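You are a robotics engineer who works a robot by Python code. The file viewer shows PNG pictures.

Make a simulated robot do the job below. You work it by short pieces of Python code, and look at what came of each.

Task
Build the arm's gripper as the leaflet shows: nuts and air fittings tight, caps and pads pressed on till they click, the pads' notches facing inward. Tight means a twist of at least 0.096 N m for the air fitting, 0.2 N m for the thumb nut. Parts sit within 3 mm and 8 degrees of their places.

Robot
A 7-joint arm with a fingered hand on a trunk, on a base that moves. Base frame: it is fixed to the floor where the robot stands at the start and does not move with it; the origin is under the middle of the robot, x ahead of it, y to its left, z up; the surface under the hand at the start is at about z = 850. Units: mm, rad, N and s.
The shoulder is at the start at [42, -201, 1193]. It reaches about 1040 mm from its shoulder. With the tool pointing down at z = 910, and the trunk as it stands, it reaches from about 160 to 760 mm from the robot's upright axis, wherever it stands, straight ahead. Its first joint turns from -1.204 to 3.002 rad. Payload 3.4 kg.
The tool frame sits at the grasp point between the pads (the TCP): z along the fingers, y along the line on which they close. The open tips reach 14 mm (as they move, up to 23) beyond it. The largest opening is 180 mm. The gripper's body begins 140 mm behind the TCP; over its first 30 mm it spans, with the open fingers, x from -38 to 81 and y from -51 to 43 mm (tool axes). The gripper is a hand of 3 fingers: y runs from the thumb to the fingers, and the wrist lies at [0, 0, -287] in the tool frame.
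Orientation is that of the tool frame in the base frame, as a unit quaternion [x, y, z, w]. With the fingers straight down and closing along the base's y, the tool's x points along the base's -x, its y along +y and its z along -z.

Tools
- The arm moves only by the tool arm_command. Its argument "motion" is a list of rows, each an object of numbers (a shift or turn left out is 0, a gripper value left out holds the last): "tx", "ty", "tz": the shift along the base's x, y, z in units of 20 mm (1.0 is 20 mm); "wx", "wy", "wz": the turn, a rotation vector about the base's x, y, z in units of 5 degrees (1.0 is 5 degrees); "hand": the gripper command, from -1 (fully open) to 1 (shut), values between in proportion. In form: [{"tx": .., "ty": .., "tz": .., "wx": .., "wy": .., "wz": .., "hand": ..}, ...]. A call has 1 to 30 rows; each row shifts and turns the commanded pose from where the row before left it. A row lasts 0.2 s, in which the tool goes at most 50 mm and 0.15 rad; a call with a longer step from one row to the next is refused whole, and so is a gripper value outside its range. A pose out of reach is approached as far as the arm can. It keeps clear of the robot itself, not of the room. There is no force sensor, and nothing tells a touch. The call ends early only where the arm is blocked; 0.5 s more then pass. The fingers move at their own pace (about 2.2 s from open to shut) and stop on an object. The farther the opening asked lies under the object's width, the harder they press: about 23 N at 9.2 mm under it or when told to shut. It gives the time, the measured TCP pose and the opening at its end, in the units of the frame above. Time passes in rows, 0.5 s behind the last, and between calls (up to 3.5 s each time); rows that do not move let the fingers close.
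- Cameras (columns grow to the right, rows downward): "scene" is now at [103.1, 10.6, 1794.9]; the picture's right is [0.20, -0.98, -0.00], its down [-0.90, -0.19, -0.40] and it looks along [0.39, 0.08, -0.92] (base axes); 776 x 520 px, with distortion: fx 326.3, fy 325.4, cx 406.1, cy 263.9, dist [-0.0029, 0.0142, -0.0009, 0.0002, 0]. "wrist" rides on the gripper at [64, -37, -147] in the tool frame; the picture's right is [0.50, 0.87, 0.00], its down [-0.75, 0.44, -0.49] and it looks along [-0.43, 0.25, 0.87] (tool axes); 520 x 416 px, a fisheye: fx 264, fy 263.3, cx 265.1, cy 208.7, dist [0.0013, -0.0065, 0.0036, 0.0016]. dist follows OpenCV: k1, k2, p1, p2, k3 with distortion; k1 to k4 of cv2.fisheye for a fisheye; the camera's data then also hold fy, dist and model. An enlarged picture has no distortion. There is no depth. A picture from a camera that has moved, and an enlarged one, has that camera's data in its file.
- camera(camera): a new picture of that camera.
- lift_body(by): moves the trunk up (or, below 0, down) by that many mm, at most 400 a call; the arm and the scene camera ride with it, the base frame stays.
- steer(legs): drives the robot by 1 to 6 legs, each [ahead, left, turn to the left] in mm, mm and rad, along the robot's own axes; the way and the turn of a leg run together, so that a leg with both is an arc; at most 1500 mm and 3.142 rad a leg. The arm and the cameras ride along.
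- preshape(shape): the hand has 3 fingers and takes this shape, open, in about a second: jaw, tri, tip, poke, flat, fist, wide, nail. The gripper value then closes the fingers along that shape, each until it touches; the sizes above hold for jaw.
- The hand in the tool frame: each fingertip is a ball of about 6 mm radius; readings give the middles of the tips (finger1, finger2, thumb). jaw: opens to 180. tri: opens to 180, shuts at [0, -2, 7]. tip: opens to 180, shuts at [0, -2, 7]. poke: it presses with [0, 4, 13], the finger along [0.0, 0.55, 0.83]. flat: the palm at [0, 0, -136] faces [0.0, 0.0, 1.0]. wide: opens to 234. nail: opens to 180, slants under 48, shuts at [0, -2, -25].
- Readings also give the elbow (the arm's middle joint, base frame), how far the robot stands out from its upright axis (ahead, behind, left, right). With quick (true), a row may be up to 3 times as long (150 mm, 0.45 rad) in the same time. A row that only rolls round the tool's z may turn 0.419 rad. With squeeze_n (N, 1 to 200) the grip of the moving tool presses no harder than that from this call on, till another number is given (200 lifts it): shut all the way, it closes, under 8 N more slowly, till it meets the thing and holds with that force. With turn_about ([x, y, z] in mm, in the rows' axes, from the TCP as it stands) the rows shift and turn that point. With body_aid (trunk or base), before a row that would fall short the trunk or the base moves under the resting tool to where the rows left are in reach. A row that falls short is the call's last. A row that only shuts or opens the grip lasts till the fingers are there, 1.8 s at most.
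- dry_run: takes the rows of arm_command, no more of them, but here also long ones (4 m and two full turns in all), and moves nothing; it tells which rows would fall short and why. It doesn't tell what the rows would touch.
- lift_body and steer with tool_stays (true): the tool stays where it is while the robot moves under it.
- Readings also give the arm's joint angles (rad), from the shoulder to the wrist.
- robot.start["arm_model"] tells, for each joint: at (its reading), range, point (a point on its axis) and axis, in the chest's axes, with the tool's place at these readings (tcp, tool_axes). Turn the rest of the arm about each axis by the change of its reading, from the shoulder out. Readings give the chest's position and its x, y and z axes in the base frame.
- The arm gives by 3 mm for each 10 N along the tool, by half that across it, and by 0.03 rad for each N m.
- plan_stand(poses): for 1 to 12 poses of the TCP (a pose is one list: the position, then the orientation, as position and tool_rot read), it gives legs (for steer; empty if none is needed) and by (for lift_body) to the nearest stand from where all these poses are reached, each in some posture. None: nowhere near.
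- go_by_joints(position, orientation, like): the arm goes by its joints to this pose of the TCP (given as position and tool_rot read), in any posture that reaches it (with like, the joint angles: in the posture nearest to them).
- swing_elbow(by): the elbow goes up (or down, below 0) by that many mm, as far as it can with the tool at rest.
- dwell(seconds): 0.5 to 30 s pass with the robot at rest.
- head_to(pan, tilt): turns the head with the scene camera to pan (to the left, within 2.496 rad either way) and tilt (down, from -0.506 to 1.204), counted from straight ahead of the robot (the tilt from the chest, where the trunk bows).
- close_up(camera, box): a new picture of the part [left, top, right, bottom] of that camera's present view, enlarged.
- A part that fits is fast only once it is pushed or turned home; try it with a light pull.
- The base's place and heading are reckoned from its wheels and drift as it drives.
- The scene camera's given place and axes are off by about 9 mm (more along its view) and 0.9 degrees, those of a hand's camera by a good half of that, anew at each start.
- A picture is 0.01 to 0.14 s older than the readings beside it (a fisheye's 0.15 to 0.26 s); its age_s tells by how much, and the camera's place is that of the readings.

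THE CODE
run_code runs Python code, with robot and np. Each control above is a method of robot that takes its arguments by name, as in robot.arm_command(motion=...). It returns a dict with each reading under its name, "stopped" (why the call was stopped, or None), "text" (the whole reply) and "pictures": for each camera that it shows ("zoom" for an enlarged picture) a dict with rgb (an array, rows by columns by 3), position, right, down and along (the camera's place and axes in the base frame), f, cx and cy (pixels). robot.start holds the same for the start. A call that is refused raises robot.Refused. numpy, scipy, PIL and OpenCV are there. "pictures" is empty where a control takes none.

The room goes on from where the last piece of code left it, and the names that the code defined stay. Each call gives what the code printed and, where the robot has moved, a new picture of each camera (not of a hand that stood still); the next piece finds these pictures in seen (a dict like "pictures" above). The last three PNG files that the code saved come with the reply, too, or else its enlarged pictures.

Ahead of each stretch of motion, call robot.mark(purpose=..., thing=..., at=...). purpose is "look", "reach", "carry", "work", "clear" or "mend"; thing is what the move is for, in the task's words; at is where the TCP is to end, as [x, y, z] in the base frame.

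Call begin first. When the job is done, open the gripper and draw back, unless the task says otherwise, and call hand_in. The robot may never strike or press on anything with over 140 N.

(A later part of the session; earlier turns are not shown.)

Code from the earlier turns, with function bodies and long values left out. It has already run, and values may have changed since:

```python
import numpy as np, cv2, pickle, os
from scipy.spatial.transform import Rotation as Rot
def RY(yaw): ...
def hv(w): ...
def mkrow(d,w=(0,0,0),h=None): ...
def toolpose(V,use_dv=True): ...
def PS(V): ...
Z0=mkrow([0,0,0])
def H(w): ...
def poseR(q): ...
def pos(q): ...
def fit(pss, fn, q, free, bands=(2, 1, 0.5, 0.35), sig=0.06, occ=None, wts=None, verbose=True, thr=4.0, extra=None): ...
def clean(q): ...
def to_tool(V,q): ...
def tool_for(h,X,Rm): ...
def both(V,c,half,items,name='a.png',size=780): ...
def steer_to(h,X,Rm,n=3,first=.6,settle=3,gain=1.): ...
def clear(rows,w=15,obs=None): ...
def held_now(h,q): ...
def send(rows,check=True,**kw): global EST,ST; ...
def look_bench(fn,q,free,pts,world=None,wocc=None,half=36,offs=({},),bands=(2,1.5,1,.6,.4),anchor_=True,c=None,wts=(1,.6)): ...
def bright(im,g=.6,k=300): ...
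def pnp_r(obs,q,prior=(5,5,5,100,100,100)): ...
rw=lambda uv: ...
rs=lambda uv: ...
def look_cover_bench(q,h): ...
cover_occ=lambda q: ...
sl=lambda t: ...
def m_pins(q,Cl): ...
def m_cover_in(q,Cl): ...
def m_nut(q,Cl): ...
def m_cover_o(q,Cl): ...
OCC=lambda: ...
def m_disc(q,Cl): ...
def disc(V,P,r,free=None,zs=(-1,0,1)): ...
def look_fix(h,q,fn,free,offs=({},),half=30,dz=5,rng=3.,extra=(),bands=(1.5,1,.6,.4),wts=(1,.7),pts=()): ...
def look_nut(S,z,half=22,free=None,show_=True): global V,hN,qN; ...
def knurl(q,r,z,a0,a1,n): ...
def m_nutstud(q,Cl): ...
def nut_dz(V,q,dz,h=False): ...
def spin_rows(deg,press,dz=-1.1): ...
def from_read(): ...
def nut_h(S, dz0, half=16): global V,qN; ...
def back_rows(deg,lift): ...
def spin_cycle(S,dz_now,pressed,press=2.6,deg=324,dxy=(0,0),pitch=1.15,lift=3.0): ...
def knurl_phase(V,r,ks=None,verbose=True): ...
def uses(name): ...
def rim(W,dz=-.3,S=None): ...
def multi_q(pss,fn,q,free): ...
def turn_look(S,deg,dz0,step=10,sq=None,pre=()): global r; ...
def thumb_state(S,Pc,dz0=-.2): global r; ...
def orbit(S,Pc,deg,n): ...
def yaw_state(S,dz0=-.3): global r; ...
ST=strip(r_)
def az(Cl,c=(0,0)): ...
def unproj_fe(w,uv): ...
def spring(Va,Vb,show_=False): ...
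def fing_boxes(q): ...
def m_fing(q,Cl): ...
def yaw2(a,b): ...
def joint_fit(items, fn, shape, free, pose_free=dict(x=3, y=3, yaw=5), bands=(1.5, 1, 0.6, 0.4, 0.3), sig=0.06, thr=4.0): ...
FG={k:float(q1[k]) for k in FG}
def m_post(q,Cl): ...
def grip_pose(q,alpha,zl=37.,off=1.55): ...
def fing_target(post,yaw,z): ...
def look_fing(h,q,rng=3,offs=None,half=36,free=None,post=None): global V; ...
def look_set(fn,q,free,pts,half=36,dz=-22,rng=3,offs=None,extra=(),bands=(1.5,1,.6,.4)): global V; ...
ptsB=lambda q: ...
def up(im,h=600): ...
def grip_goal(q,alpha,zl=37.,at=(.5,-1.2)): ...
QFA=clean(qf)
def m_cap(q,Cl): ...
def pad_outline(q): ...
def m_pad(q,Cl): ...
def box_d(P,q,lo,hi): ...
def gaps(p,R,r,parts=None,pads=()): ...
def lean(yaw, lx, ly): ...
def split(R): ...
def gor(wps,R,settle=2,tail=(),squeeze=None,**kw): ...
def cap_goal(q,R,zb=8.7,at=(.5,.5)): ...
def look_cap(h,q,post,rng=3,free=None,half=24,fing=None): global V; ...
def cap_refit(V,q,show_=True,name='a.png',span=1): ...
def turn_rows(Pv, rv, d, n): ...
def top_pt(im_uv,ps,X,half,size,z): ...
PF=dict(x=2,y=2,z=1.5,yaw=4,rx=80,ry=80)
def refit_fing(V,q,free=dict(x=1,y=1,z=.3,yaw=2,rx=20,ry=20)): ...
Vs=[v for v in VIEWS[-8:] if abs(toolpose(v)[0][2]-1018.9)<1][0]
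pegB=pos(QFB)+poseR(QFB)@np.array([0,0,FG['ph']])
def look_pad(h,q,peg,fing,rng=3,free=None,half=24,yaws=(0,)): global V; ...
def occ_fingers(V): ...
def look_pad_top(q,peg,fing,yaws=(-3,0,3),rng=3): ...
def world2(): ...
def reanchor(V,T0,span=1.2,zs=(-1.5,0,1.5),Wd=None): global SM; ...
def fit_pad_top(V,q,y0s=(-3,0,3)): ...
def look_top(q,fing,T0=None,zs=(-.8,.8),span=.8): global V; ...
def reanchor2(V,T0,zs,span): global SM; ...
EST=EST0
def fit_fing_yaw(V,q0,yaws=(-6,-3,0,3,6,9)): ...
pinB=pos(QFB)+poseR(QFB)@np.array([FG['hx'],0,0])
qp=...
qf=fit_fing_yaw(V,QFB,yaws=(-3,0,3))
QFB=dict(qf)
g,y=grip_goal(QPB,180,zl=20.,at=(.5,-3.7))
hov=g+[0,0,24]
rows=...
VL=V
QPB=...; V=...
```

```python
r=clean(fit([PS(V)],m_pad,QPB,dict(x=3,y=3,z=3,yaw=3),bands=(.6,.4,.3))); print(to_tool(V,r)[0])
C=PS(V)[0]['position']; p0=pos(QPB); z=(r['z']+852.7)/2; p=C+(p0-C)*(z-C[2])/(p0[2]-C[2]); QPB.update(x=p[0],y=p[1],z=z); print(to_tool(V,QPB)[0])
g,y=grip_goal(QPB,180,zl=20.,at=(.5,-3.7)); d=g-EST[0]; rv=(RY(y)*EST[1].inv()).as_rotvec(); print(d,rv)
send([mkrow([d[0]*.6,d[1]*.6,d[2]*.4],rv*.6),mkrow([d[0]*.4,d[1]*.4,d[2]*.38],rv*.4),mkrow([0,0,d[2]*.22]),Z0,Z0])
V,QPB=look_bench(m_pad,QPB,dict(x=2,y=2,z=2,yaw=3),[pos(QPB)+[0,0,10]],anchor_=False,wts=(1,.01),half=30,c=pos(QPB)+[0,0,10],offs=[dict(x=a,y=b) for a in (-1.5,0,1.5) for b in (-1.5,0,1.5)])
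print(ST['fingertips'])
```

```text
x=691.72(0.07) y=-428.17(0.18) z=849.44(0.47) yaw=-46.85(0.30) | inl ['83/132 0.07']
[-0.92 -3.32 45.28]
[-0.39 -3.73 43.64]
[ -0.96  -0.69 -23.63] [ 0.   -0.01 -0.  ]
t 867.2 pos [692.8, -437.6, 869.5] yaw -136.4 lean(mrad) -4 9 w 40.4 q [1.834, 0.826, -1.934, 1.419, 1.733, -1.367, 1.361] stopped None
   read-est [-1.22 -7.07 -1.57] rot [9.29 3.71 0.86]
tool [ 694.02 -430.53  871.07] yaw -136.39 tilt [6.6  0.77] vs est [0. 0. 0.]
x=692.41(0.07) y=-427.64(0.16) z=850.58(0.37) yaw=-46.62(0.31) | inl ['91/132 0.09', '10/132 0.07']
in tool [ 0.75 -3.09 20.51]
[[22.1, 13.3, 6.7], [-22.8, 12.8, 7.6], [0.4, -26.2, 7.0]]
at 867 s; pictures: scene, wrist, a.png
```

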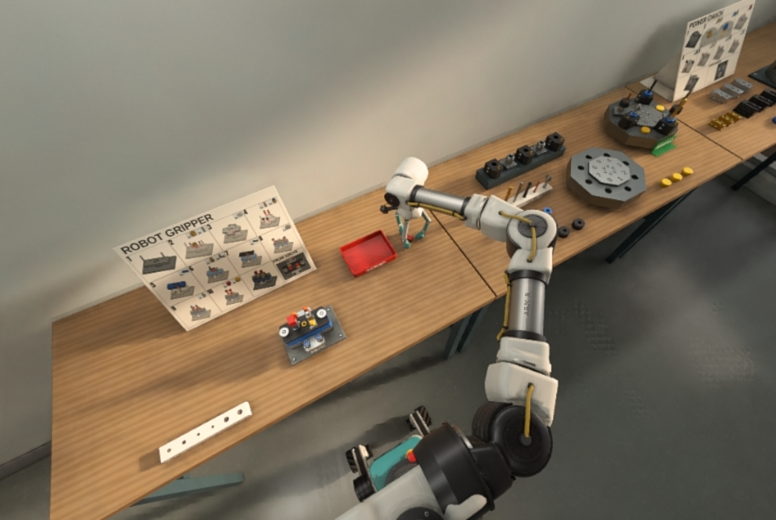

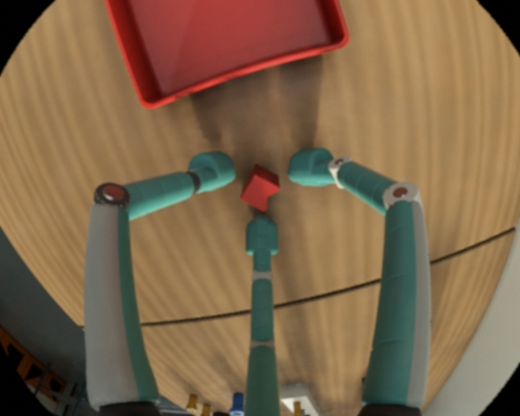

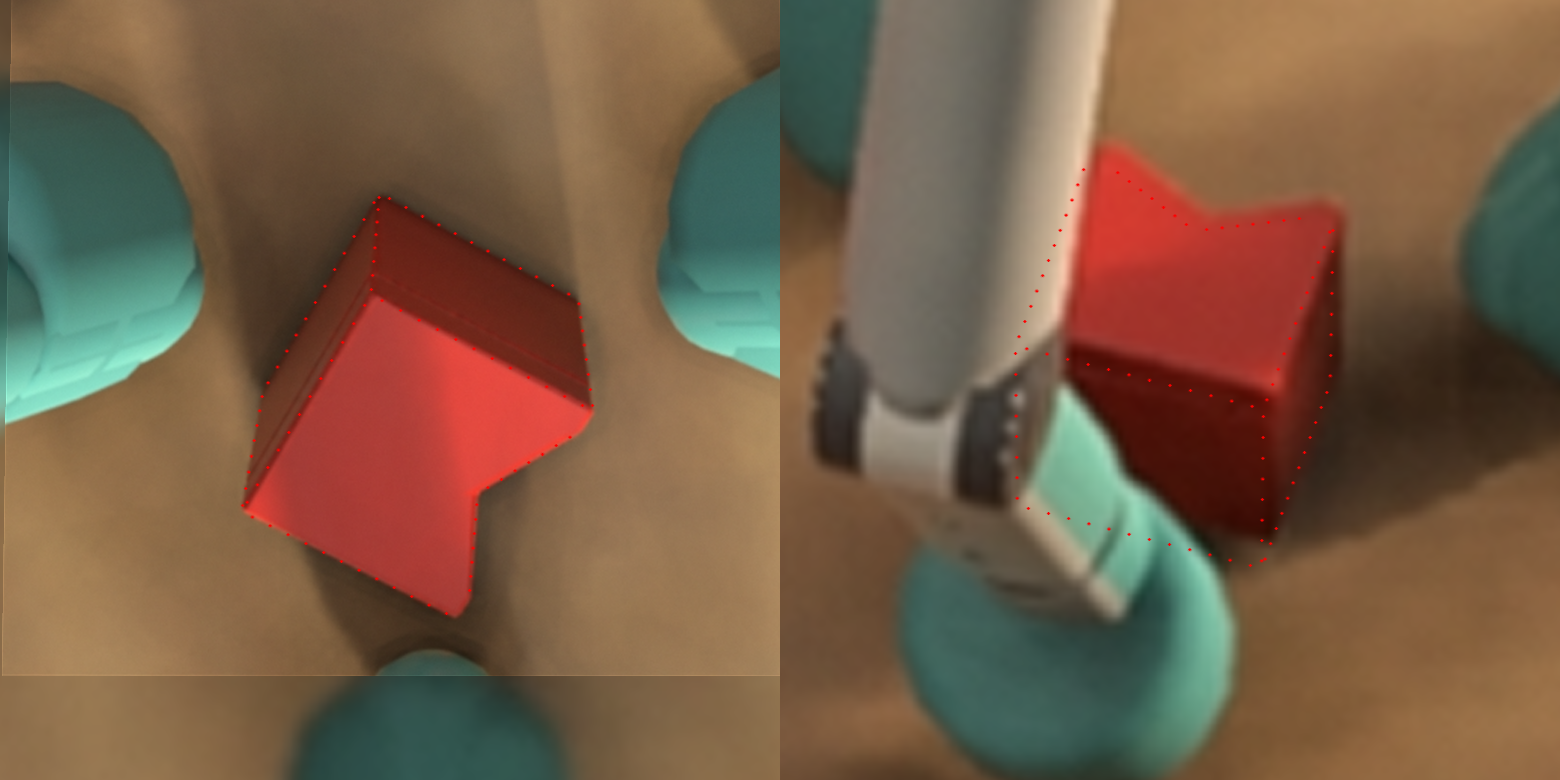

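```python
send([mkrow([0,0,0],h=hv(29)),Z0,H(0),Z0,Z0],squeeze_n=7)
print(ST['fingertips'])
V,qp=look_bench(m_pad,QPB,dict(x=2,y=2,z=1.5,yaw=4,rx=50,ry=50),[pos(QPB)+[0,0,10]],anchor_=False,wts=(1,.01),half=30,c=pos(QPB)+[0,0,10],offs=[dict(x=a,y=b,yaw=c) for a in (-1.5,0,1.5) for b in (-1.5,0,1.5) for c in (-5,0,5)])
hP=to_tool(V,qp)
```

```text
t 869.2 pos [693.0, -438.1, 869.1] yaw -136.4 lean(mrad) -4 9 w 24.3 q [1.833, 0.824, -1.934, 1.417, 1.733, -1.367, 1.36] stopped None
   read-est [-1.02 -7.57 -1.97] rot [ 2.69  2.94 -0.44]
[[12.7, 7.5, 5.7], [-13.9, 8.0, 6.2], [0.4, -17.0, 6.4]]
tool [ 694.02 -430.53  871.07] yaw -136.38 tilt [7.48 2.59] vs est [0. 0. 0.]
x=690.25(0.10) y=-427.07(0.18) z=852.10(0.46) yaw=-54.15(0.32) rx=16.30(5.47) ry=-0.84(5.04) | inl ['69/132 0.06', '6/132 0.11']
in tool [-0.41 -4.97 19.  ]
at 869 s; pictures: scene, wrist, a.png
```

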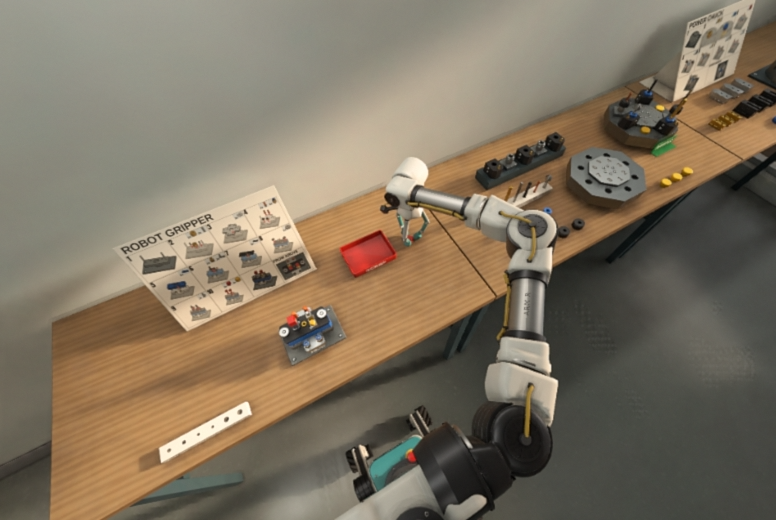

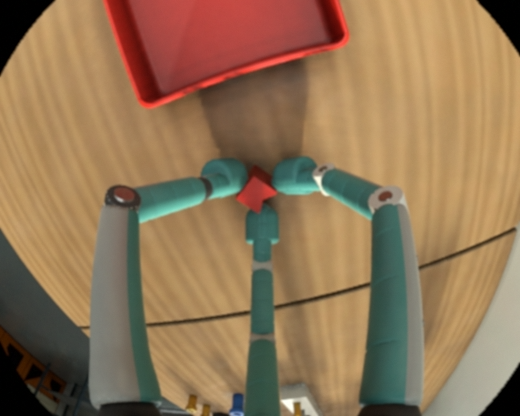

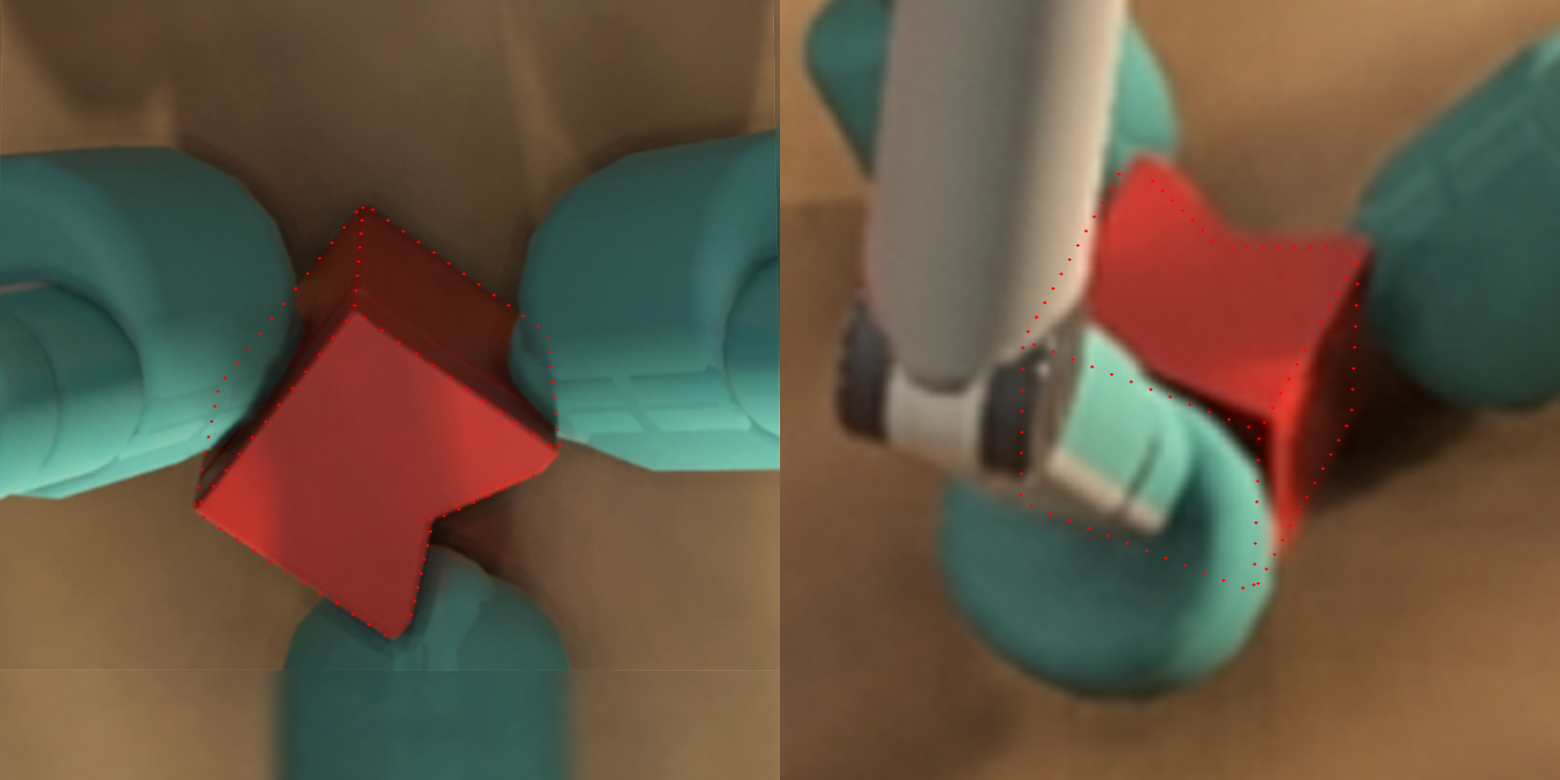

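```python
robot.mark(purpose='carry',thing='pad',at=[534.,-33.,1004.])
send([mkrow([0,0,4]),mkrow([0,0,9]),mkrow([-1,2,8]),Z0,Z0],squeeze_n=5.5)
q0=held_now(hP,qp)
V,qp=look_bench(m_pad,q0,dict(x=2,y=2,z=1.,yaw=4,rx=50,ry=50),[pos(q0)+[0,0,10]],anchor_=False,wts=(1,.01),half=30,c=pos(q0)+[0,0,10],offs=[dict(x=a,y=b,yaw=c) for a in (-1.5,0,1.5) for b in (-1.5,0,1.5) for c in (-5,0,5)])
hP=to_tool(V,qp); print(ST['fingertips'])
```

```text
t 870.3 pos [690.8, -434.6, 890.9] yaw -136.3 lean(mrad) -4 9 w 24.6 q [1.888, 0.826, -1.953, 1.431, 1.761, -1.389, 1.365] stopped None
   read-est [-2.22 -6.07 -1.17] rot [1.81 1.12 1.23]
tool [ 693.02 -428.53  892.07] yaw -136.27 tilt [5.4  4.16] vs est [0. 0. 0.]
x=689.14(0.11) y=-425.01(0.19) z=872.65(0.49) yaw=-53.42(0.36) rx=20.52(5.01) ry=0.84(4.69) | inl ['67/132 0.07', '14/132 0.11']
in tool [-0.38 -5.09 19.46]
[[12.7, 7.5, 5.7], [-13.9, 7.3, 6.5], [0.4, -17.7, 6.0]]
at 870 s; pictures: scene, wrist, a.png
```

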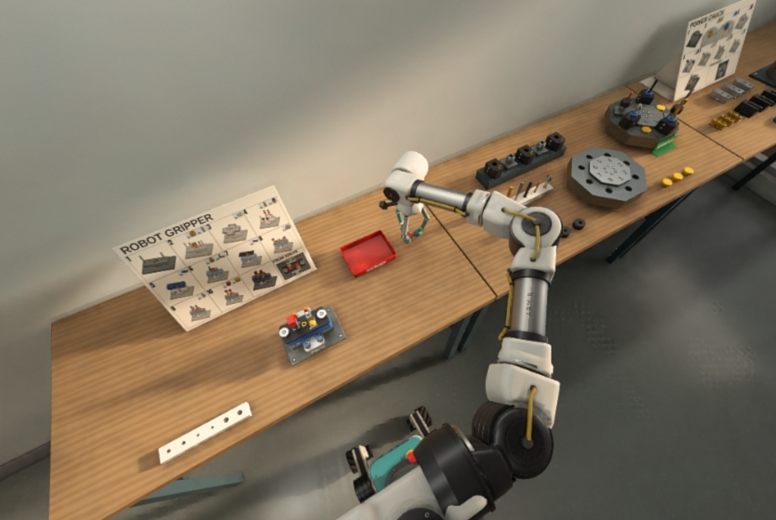

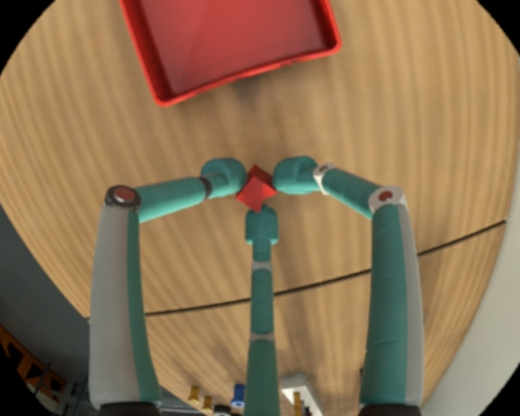

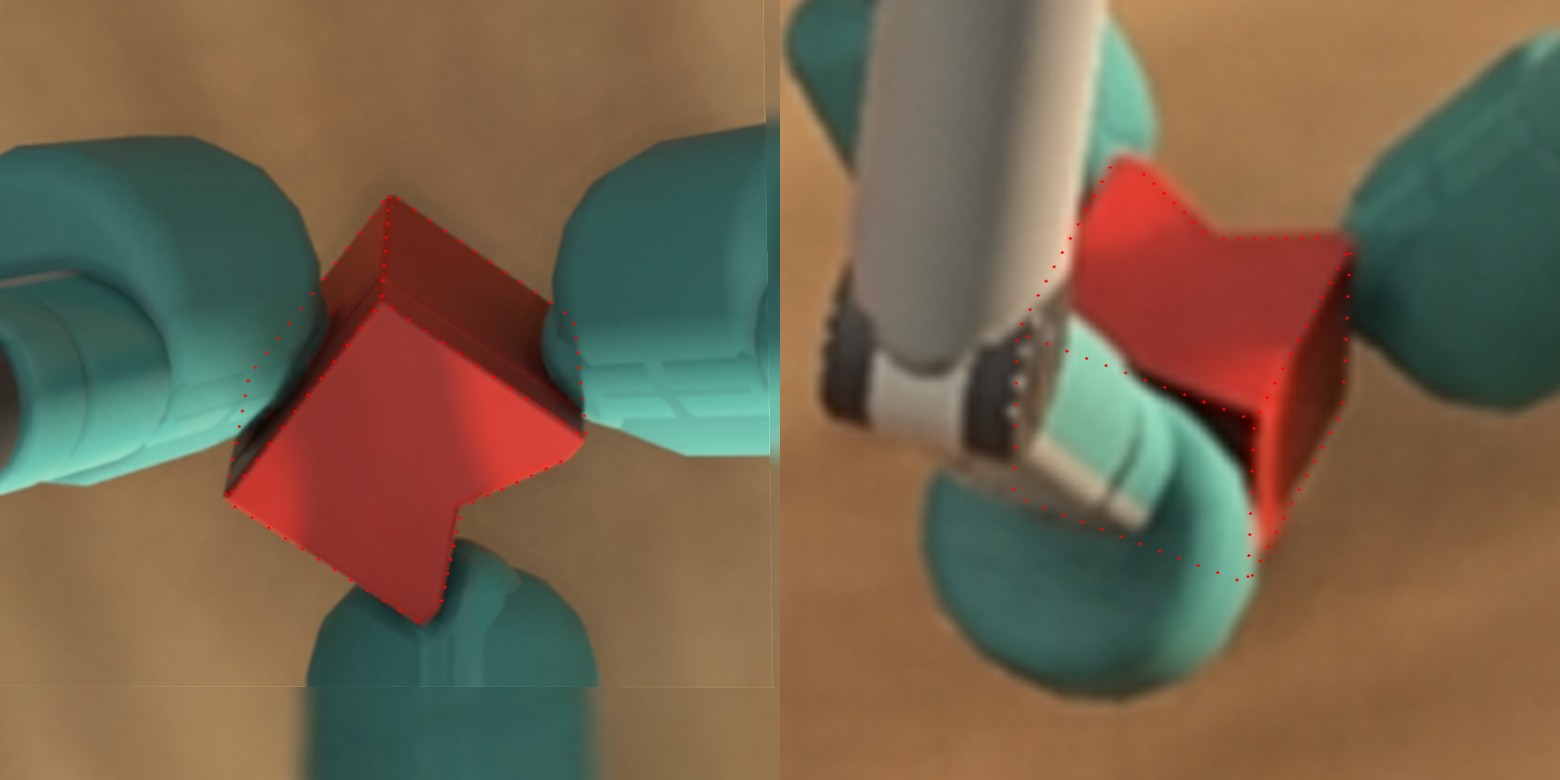

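```python
qf=clean(fit([PS(VL),VL['SS'],PS(Vs)],m_fing,{**QFA,'x':534.2,'y':-29.2},dict(x=1,y=1,z=.3,yaw=2,rx=15,ry=15),bands=(1,.8,.6,.4,.3),wts=[1,.8,.5]))
pegA=pos(qf)+poseR(qf)@np.array([0,0,FG['ph']]); print(pegA)
QFA=dict(qf)
RmR=Rot.from_euler('z',QFA['yaw']-90,degrees=True).as_matrix()
g,Rg=tool_for(hP,pegA+[0,0,10],RmR); print(g,split(Rg))
T=EST[0]
rows=gor([[T[0]-8,T[1]+22,960],[585,-175,1052],[g[0]+3,g[1]-12,1048],g],Rg,v=38,acc=10,vend=5,rnd=35,ywin=(.03,.88),twin=(.1,.85),settle=3)
print(len(rows)); print(clear(rows,24))
send(rows)
V,qp,hP=look_fix(hP,qp,m_pad,PF,offs=[dict(x=a,y=b,yaw=c) for a in (-1,0,1) for b in (-1,0,1) for c in (-3,0,3)],half=30,dz=0,rng=6,bands=(1.5,1,.6,.4,.3),pts=[pegA,pos(QFA)+[0,0,20],pos(QFA)+[0,0,40],pos(QFB)+[0,0,45]],extra=[(m_fing,QFA)])
print('pad bottom - peg top',pos(qp)-pegA)
```

```text
x=534.61(0.08) y=-29.84(0.08) z=942.70(0.23) yaw=178.95(0.00) rx=2.35(2.07) ry=-0.98(2.40) | inl ['86/296 0.09', '40/296 0.12', '71/296 0.11']
[534.55 -29.97 999.28]
[ 533.4   -25.14 1028.78] (np.float64(6.09358858883475), array([ 0.01, -0.01, -0.  ]))
27
{'studL': 74, 'nutR': 57, 'pinA': 48, 'pinB': 50, 'sensL': 77, 'sensR': 74, 'fitA': 87, 'fitB': 91, 'cov1': 71, 'cov2': 71, 'cov3': 74, 'bench': 31, 'fbUp': 36, 'fbPeg': 28, 'padA': 185, 'faUp': 29, 'faPeg': 16, 'padB': 10, 'tray': 59}
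t 875.8 pos [533.7, -31.8, 1026.8] yaw 5.6 lean(mrad) 5 18 w 22.7 q [1.983, 0.377, -1.6, 1.899, 1.888, -1.545, -0.157] stopped None
   read-est [ 0.3  -6.66 -1.98] rot [ 8.4   6.87 -8.25]
prealign [ 0.4   0.05 -1.4 ] 2.32
prealign [ 0.2  0.2 -0.7] 1.81
 inl ['152/197 0.09', '181/258 0.09'] x [ 0.34 -0.25  0.06  0.82  1.19 -1.34] sd [0.19 0.28 0.15 0.88 0.69 0.63] scene [ 0.03 -0.02  0.04  0.05 -0.07 -0.06]
tool [ 534.23  -25.11 1026.7 ] yaw 5.61 tilt [19.98 -4.39] vs est [ 0.83  0.03 -2.08]
x=535.26(0.14) y=-29.72(0.12) z=1006.97(0.34) yaw=86.31(0.29) rx=48.15(5.08) ry=-8.29(4.40) | inl ['72/132 0.06', '27/132 0.09']
in tool [-0.45 -5.07 19.63]
pad bottom - peg top [0.71 0.25 7.69]
at 876 s; pictures: scene, wrist, a.png
```

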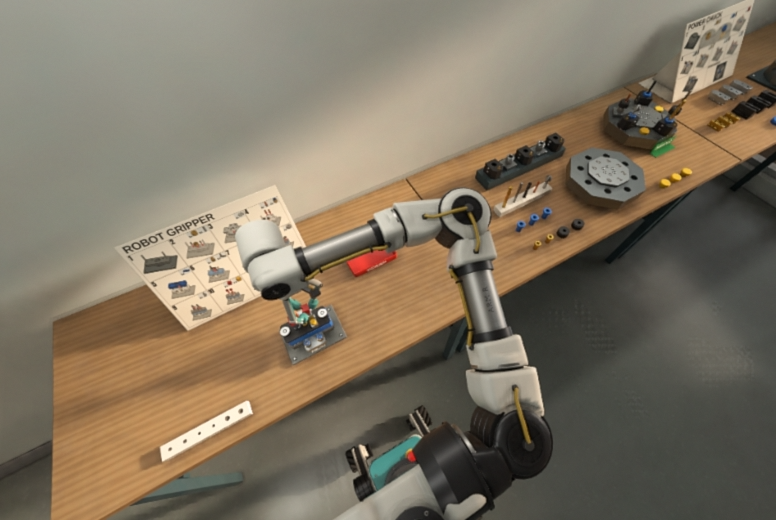

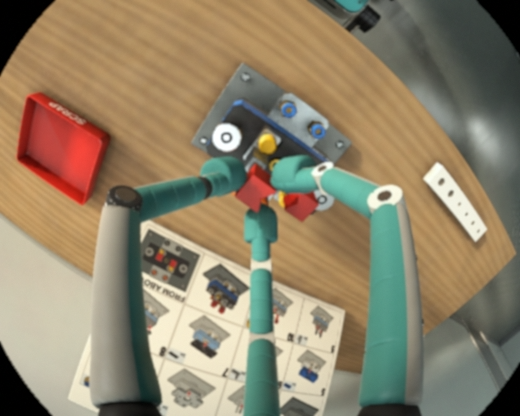

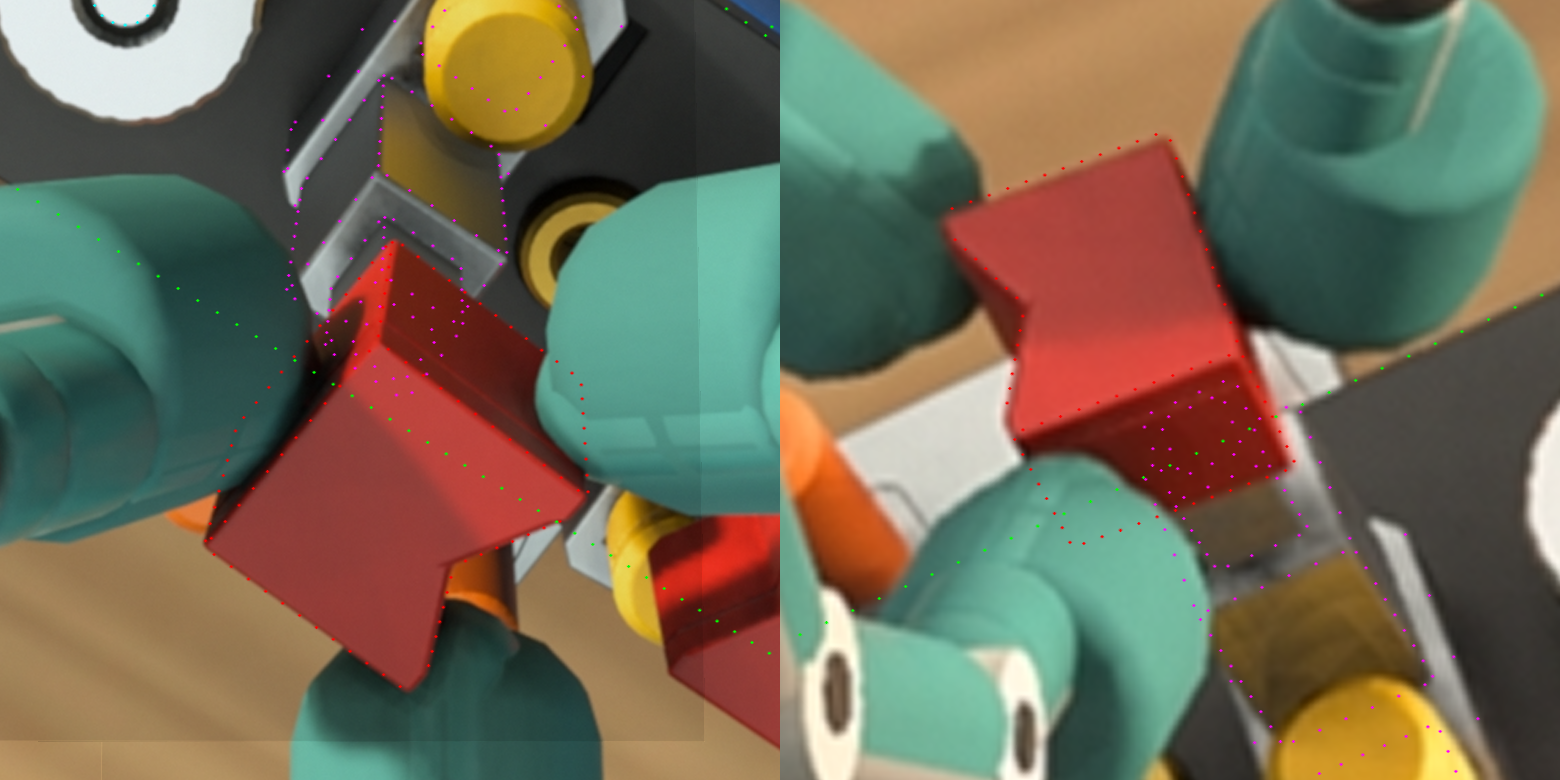

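```python
reanchor2(V,EST[0],(-.7,.7),.6)
qf=fit_fing_yaw(V,QFA,yaws=(-2,0,2))
qf2=clean(fit([PS(V),V['SS'],PS(VL)],m_fing,qf,dict(x=1,y=1,z=.3,yaw=2,rx=15,ry=15),bands=(.8,.6,.4,.3),wts=[1,.8,.7]))
print(pos(qf2)+poseR(qf2)@np.array([0,0,FG['ph']]))
qp=held_now(hP,qp)
for dd in (-1.5,0,1.5):
    C=PS(V)[0]['position']; u=(pos(qp)-C)/np.linalg.norm(pos(qp)-C); p=pos(qp)+u*dd
    r=clean(fit([PS(V),V['SS']],m_pad,{**qp,'x':p[0],'y':p[1],'z':p[2]},dict(x=2,y=2,z=3,yaw=3,rx=80,ry=80),bands=(1,.6,.4,.3),wts=[1,.9]))
both(V,pegA-[0,0,3],22,[(m_pad,r),(m_fing,qf2)])
```

```text
[(277, [534.2, -25.2, 1026.8]), (275, [534.2, -25.2, 1026.8]), (274, [534.2, -25.2, 1026.7])]
 inl ['269/385 0.09', '260/454 0.10'] x [ 0.02 -0.12 -0.05  0.62  0.11 -0.4 ] sd [0.17 0.15 0.13 0.53 0.62 0.61] scene [-0.03 -0.05  0.08  0.11 -0.05 -0.04]
tool [ 534.23  -25.26 1026.73] yaw 5.59 tilt [21.02 -4.39]
137 {'x': 535.11, 'y': -29.89, 'z': 942.59, 'yaw': 178.09, 'rx': 0.05, 'ry': -9.34}
136 {'x': 535.14, 'y': -29.87, 'z': 942.48, 'yaw': 178.11, 'rx': -0.15, 'ry': -8.72}
135 {'x': 535.14, 'y': -29.85, 'z': 942.48, 'yaw': 178.08, 'rx': 0.18, 'ry': -8.31}
x=535.11(0.08) y=-29.89(0.08) z=942.59(0.19) yaw=178.09(0.00) rx=0.05(2.16) ry=-9.34(2.27) | inl ['91/296 0.10', '46/296 0.10', '55/296 0.12']
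[534.59 -29.89 999.16]
x=535.33(0.13) y=-29.79(0.12) z=1006.75(0.33) yaw=86.25(0.29) rx=47.97(5.12) ry=-6.60(4.37) | inl ['73/132 0.07', '28/132 0.10']
x=535.35(0.13) y=-29.78(0.12) z=1006.71(0.32) yaw=86.26(0.29) rx=48.08(5.10) ry=-6.43(4.38) | inl ['73/132 0.07', '27/132 0.09']
x=535.85(0.13) y=-29.46(0.11) z=1005.17(0.31) yaw=86.36(0.32) rx=46.86(4.78) ry=-8.86(4.32) | inl ['53/132 0.07', '47/132 0.10']
at 876 s; pictures: a.png
```

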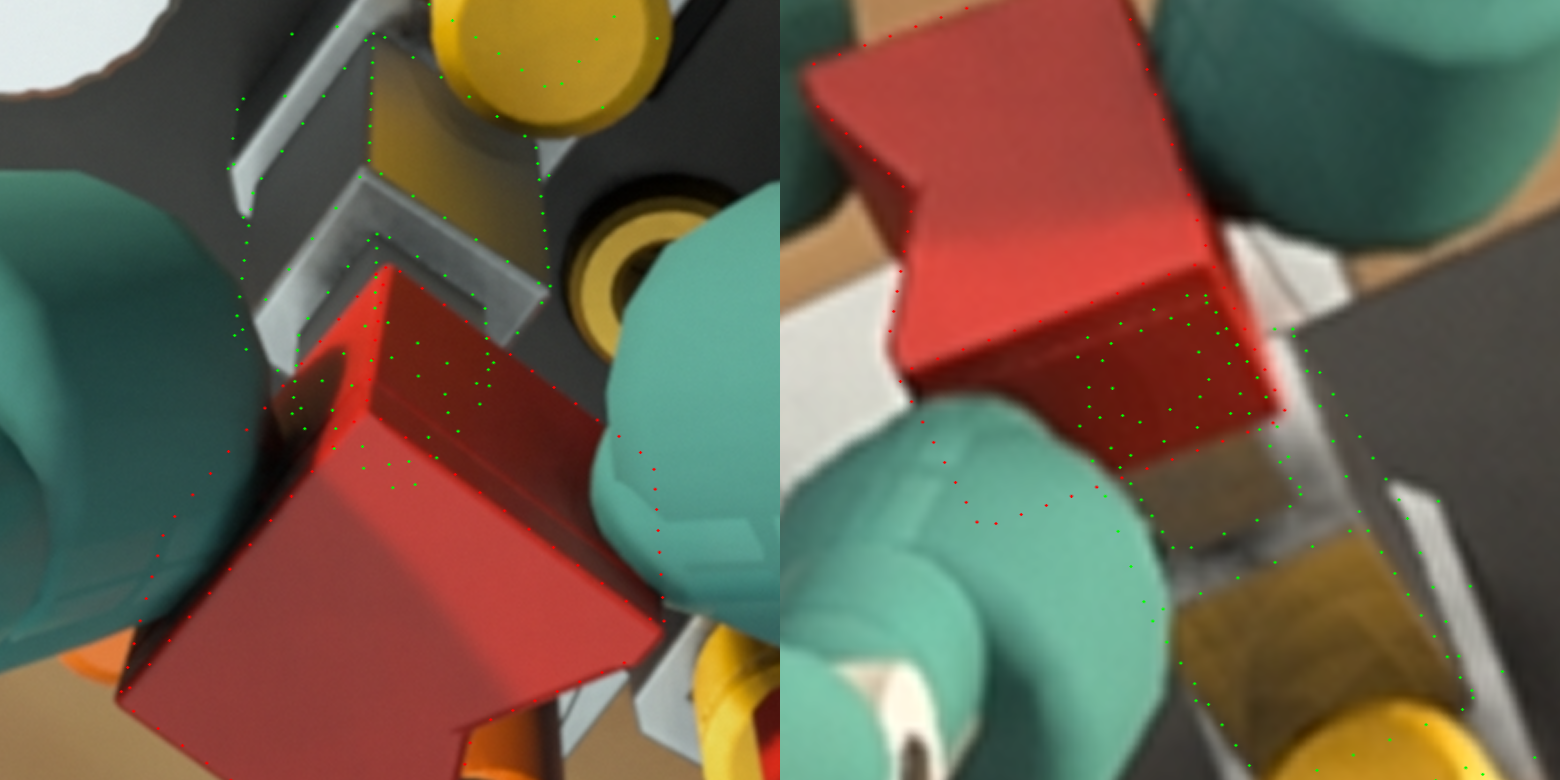

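```python
QFA=dict(qf2); QFA.update(x=534.9,y=-29.87,ry=-4,yaw=178.5); pegA=pos(QFA)+poseR(QFA)@np.array([0,0,FG['ph']]); print(pegA)
qp=dict(r); qp.update(x=535.45,y=-29.7,z=1006.4,rx=47,ry=-7); hP=to_tool(V,qp)
RmR=Rot.from_euler('z',89.3,degrees=True).as_matrix()
steer_to(hP,pegA+[0,0,1.6],RmR,n=3,first=.6,settle=3)
qp,hP=look_pad(hP,qp,pegA,QFA,yaws=(-2,0,2))
```

```text
[534.67 -29.87 999.17]
t 877.1 pos [532.3, -31.2, 1021.1] yaw 8.6 lean(mrad) 2 -30 w 23.1 q [1.981, 0.34, -1.613, 1.88, 1.883, -1.578, -0.195] stopped None
   read-est [-1.02 -6.66  0.23] rot [-3.84 -3.49  1.19]
prealign [0.2  0.55 1.4 ] 1.85
 inl ['136/184 0.08', '195/260 0.10'] x [ 0.44  0.07 -0.69 -0.17  0.93 -0.73] sd [0.21 0.23 0.14 0.74 0.85 0.67] scene [-0.04 -0.03  0.03  0.05 -0.05 -0.1 ]
tool [ 533.85  -23.99 1021.52] yaw 8.49 tilt [-30.12  -3.86] vs est [0.53 0.55 0.64]
x=535.85(0.13) y=-28.80(0.13) z=999.44(0.34) yaw=89.11(0.28) rx=-13.85(6.64) ry=-16.73(4.76) | inl ['54/132 0.08', '55/132 0.09']
in tool [-1.29 -4.38 22.22]
pad bottom - peg top [1.18 1.07 0.27]
at 877 s; pictures: scene, wrist, a.png
```

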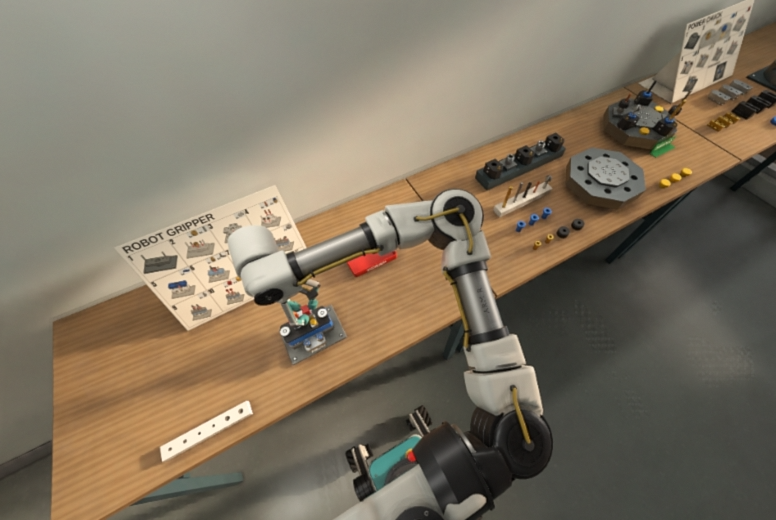

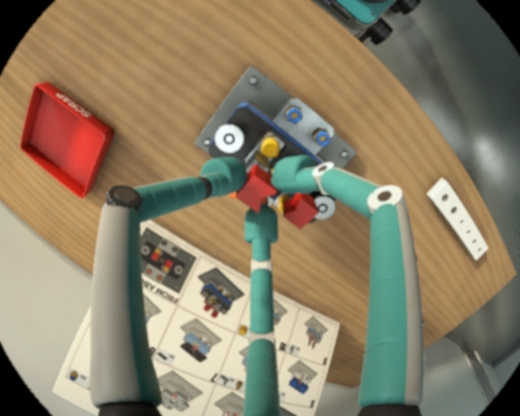

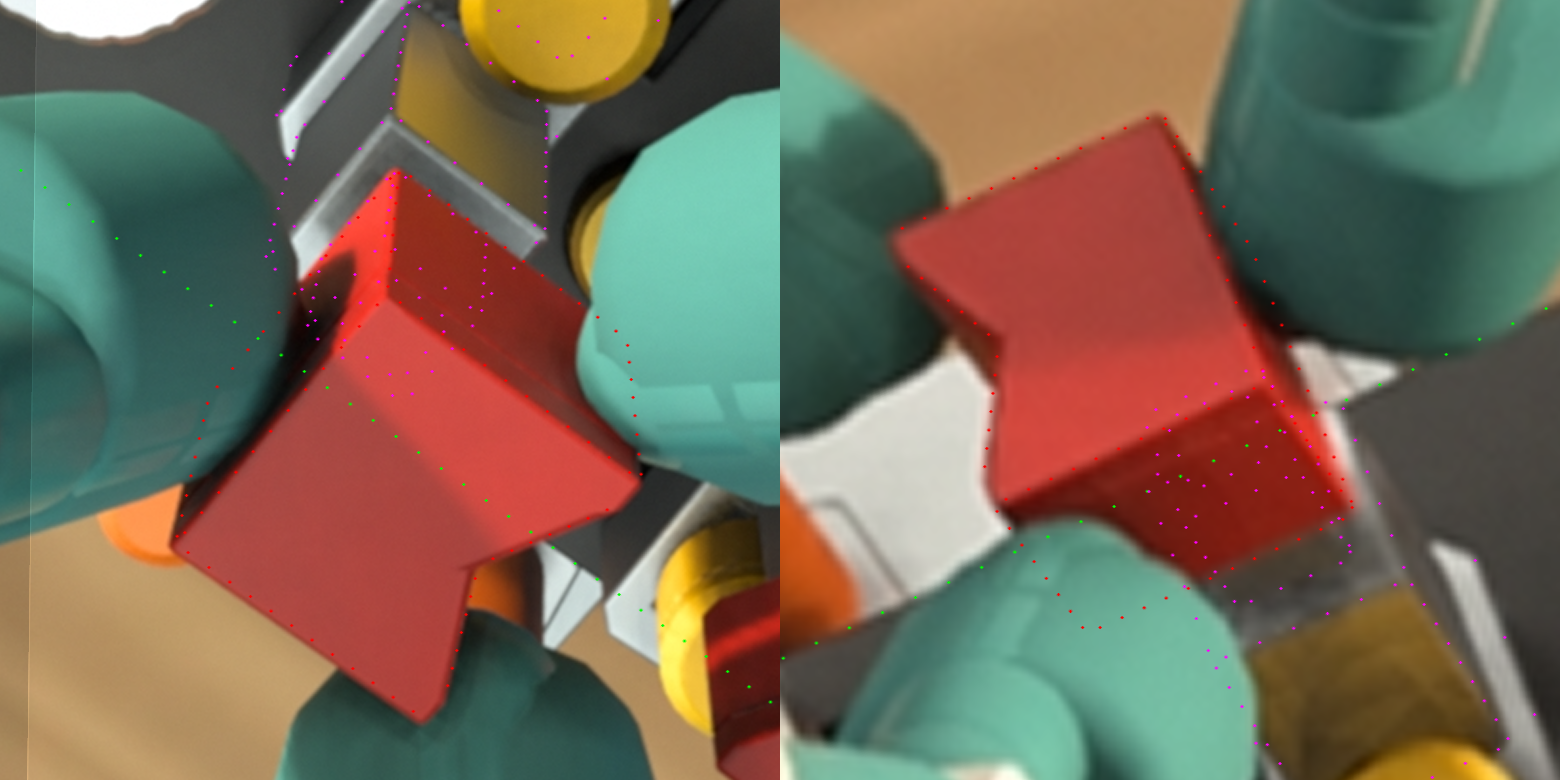

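```python
def pad_depth(V,q,zt):
    # slide the fit along the wrist camera's ray till its depth in the tool is zt
    C=PS(V)[0]['position']; u=(pos(q)-C)/np.linalg.norm(pos(q)-C); T,R=toolpose(V); k=(zt-to_tool(V,q)[0][2])/(u@R[:,2]); p=pos(q)+u*k
    q=clean(fit([PS(V)],m_pad,{**q,'x':p[0],'y':p[1],'z':p[2]},dict(x=1,y=1,z=.2,yaw=3,rx=60,ry=60),bands=(.6,.4,.3))); return q,to_tool(V,q)
qp,hP=pad_depth(V,qp,20.0); print(pos(qp)-pegA,hP[0])
d=pegA-pos(qp); z0=EST[0][2]; r0=ST['position'][2]
send([mkrow([d[0]-.1,d[1]-.1,-1.0]),mkrow([0,0,-2.3]),mkrow([0,0,-3.2]),Z0,Z0])
qp,hP=look_pad(hP,qp,pegA,QFA,yaws=(-2,0,2),free={**PF,'z':.5})
print('went',z0-EST[0][2],r0-ST['position'][2],ST['fingertips'])
```

```text
x=535.15(0.09) y=-29.45(0.12) z=1001.73(0.19) yaw=89.24(0.36) rx=-22.56(6.15) ry=-13.29(4.74) | inl ['72/132 0.08']
[0.48 0.42 2.56] [-0.5  -4.99 19.95]
t 878.2 pos [531.3, -32.0, 1015.2] yaw 8.5 lean(mrad) 4 -30 w 23.2 q [1.972, 0.344, -1.616, 1.887, 1.874, -1.571, -0.19] stopped None
   read-est [-1.97 -7.48  0.18] rot [ 0.35 -0.36 -0.  ]
prealign [-0.5  -0.15  1.4 ] 1.87
 inl ['118/179 0.08', '190/257 0.09'] x [ 0.49  0.38 -0.34 -0.14  0.48 -0.64] sd [0.24 0.26 0.14 0.81 1.02 0.7 ] scene [ 0.05  0.02  0.01  0.   -0.04 -0.04]
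tool [ 533.21  -24.34 1016.04] yaw 8.46 tilt [-29.21  -5.72] vs est [-0.05  0.17  1.02]
x=534.65(0.13) y=-29.83(0.10) z=996.84(0.28) yaw=88.62(0.31) rx=-23.49(5.21) ry=-21.55(4.45) | inl ['71/132 0.07', '53/132 0.09']
in tool [-0.59 -5.06 19.36]
pad bottom - peg top [-0.02  0.05 -2.33]
went 5.47858103537385 5.899999999999977 [[12.8, 5.9, 6.0], [-14.5, 7.6, 7.0], [-0.2, -17.4, 6.3]]
at 878 s; pictures: scene, wrist, a.png
```

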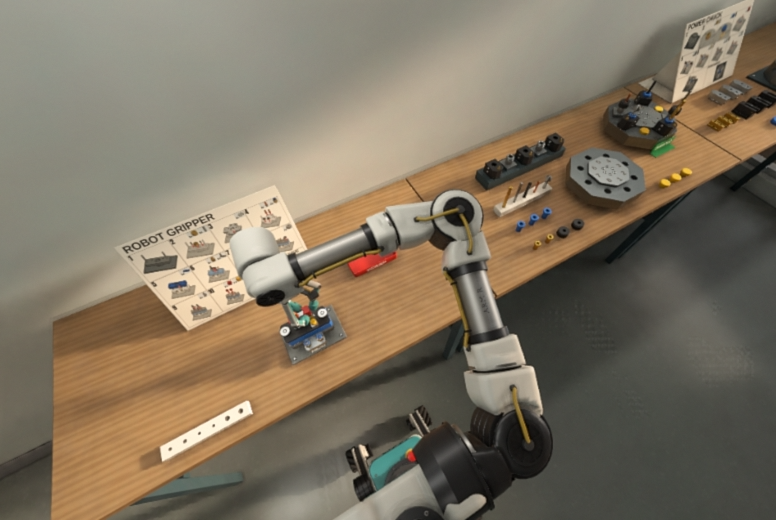

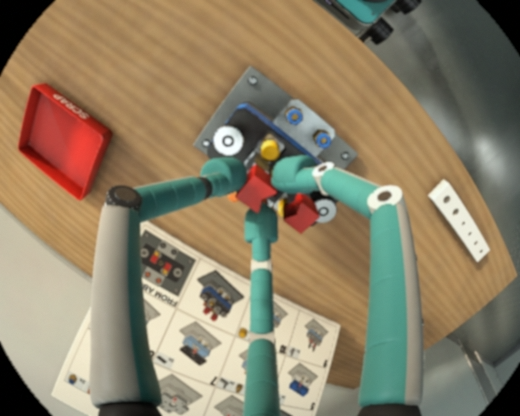

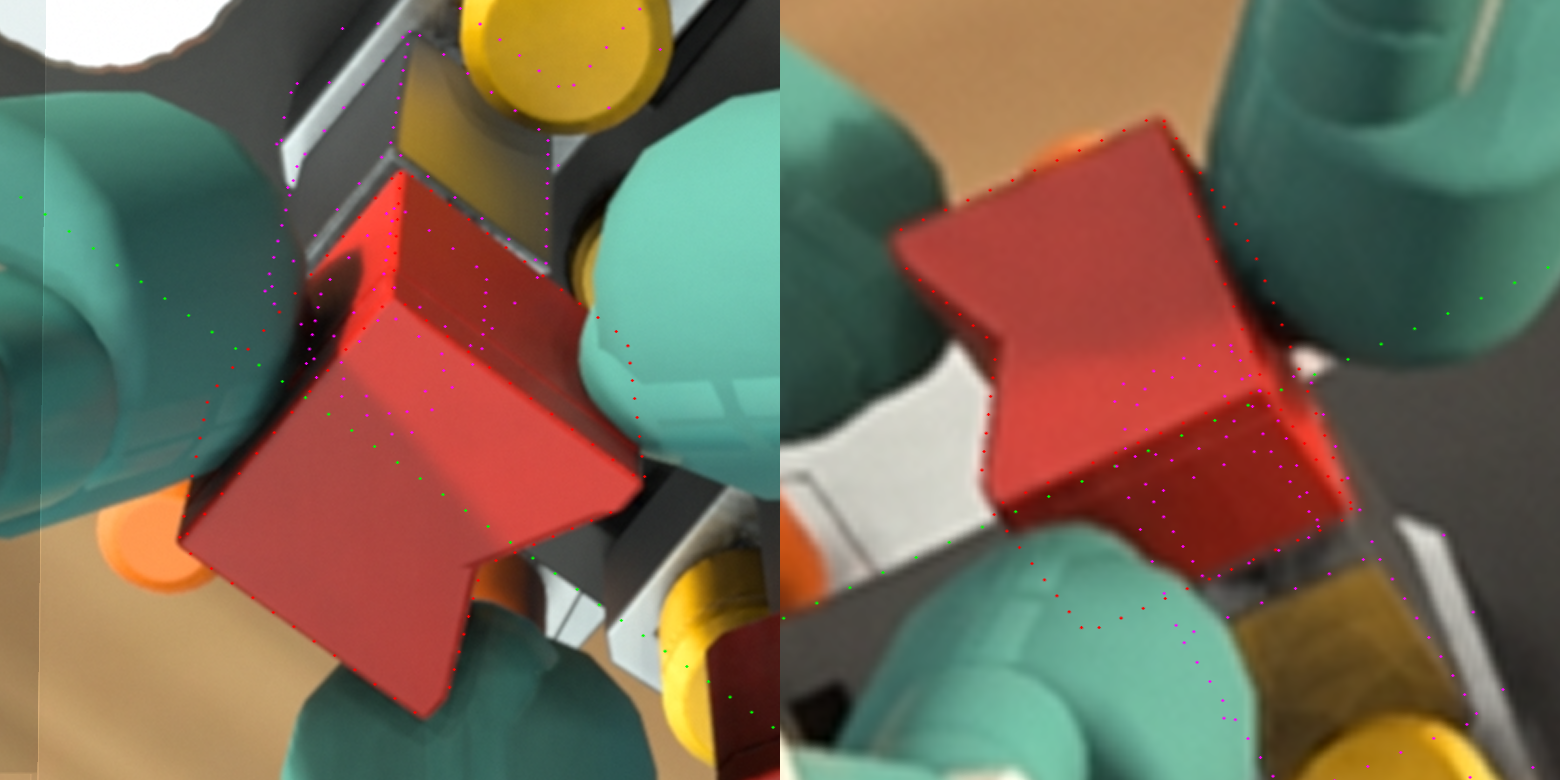

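```python
robot.mark(purpose='work',thing='pad',at=[533.5,-24.5,1003])
z0=EST[0][2]; r0=ST['position'][2]
send(turn_rows(pos(qp),[.016,.014,.008],[0,0,-11.8],4)+[Z0,Z0])
qp,hP=look_pad(hP,qp,pegA,QFA,yaws=(-2,0,2),free={**PF,'z':1})
print('went',z0-EST[0][2],r0-ST['position'][2],ST['fingertips'])
```

```text
t 879.5 pos [532.8, -32.2, 1004.2] yaw 9.1 lean(mrad) -13 -19 w 23.6 q [1.95, 0.349, -1.621, 1.885, 1.868, -1.559, -0.209] stopped None
   read-est [-0.64 -7.54 -0.14] rot [-5.81  4.46  2.34]
prealign [0.2 0.2 0. ] 1.91
 inl ['134/178 0.08', '186/262 0.09'] x [ 0.23  0.11  0.04  0.6   0.86 -1.92] sd [0.18 0.23 0.15 0.79 0.71 0.64] scene [-0.    0.1  -0.05 -0.04 -0.04 -0.01]
tool [ 533.82  -24.37 1004.36] yaw 9.02 tilt [-19.99  14.53] vs est [0.38 0.29 0.02]
x=534.45(0.15) y=-29.83(0.17) z=985.69(0.42) yaw=89.62(0.00) rx=-11.86(8.14) ry=6.26(3.88) | inl ['69/132 0.08', '26/132 0.12']
in tool [-0.09 -5.16 18.77]
pad bottom - peg top [ -0.23   0.04 -13.48]
went 11.67809040795919 11.0 [[12.8, 5.9, 6.0], [-14.5, 7.6, 7.0], [0.4, -17.3, 5.2]]
at 880 s; pictures: scene, wrist, a.png
```

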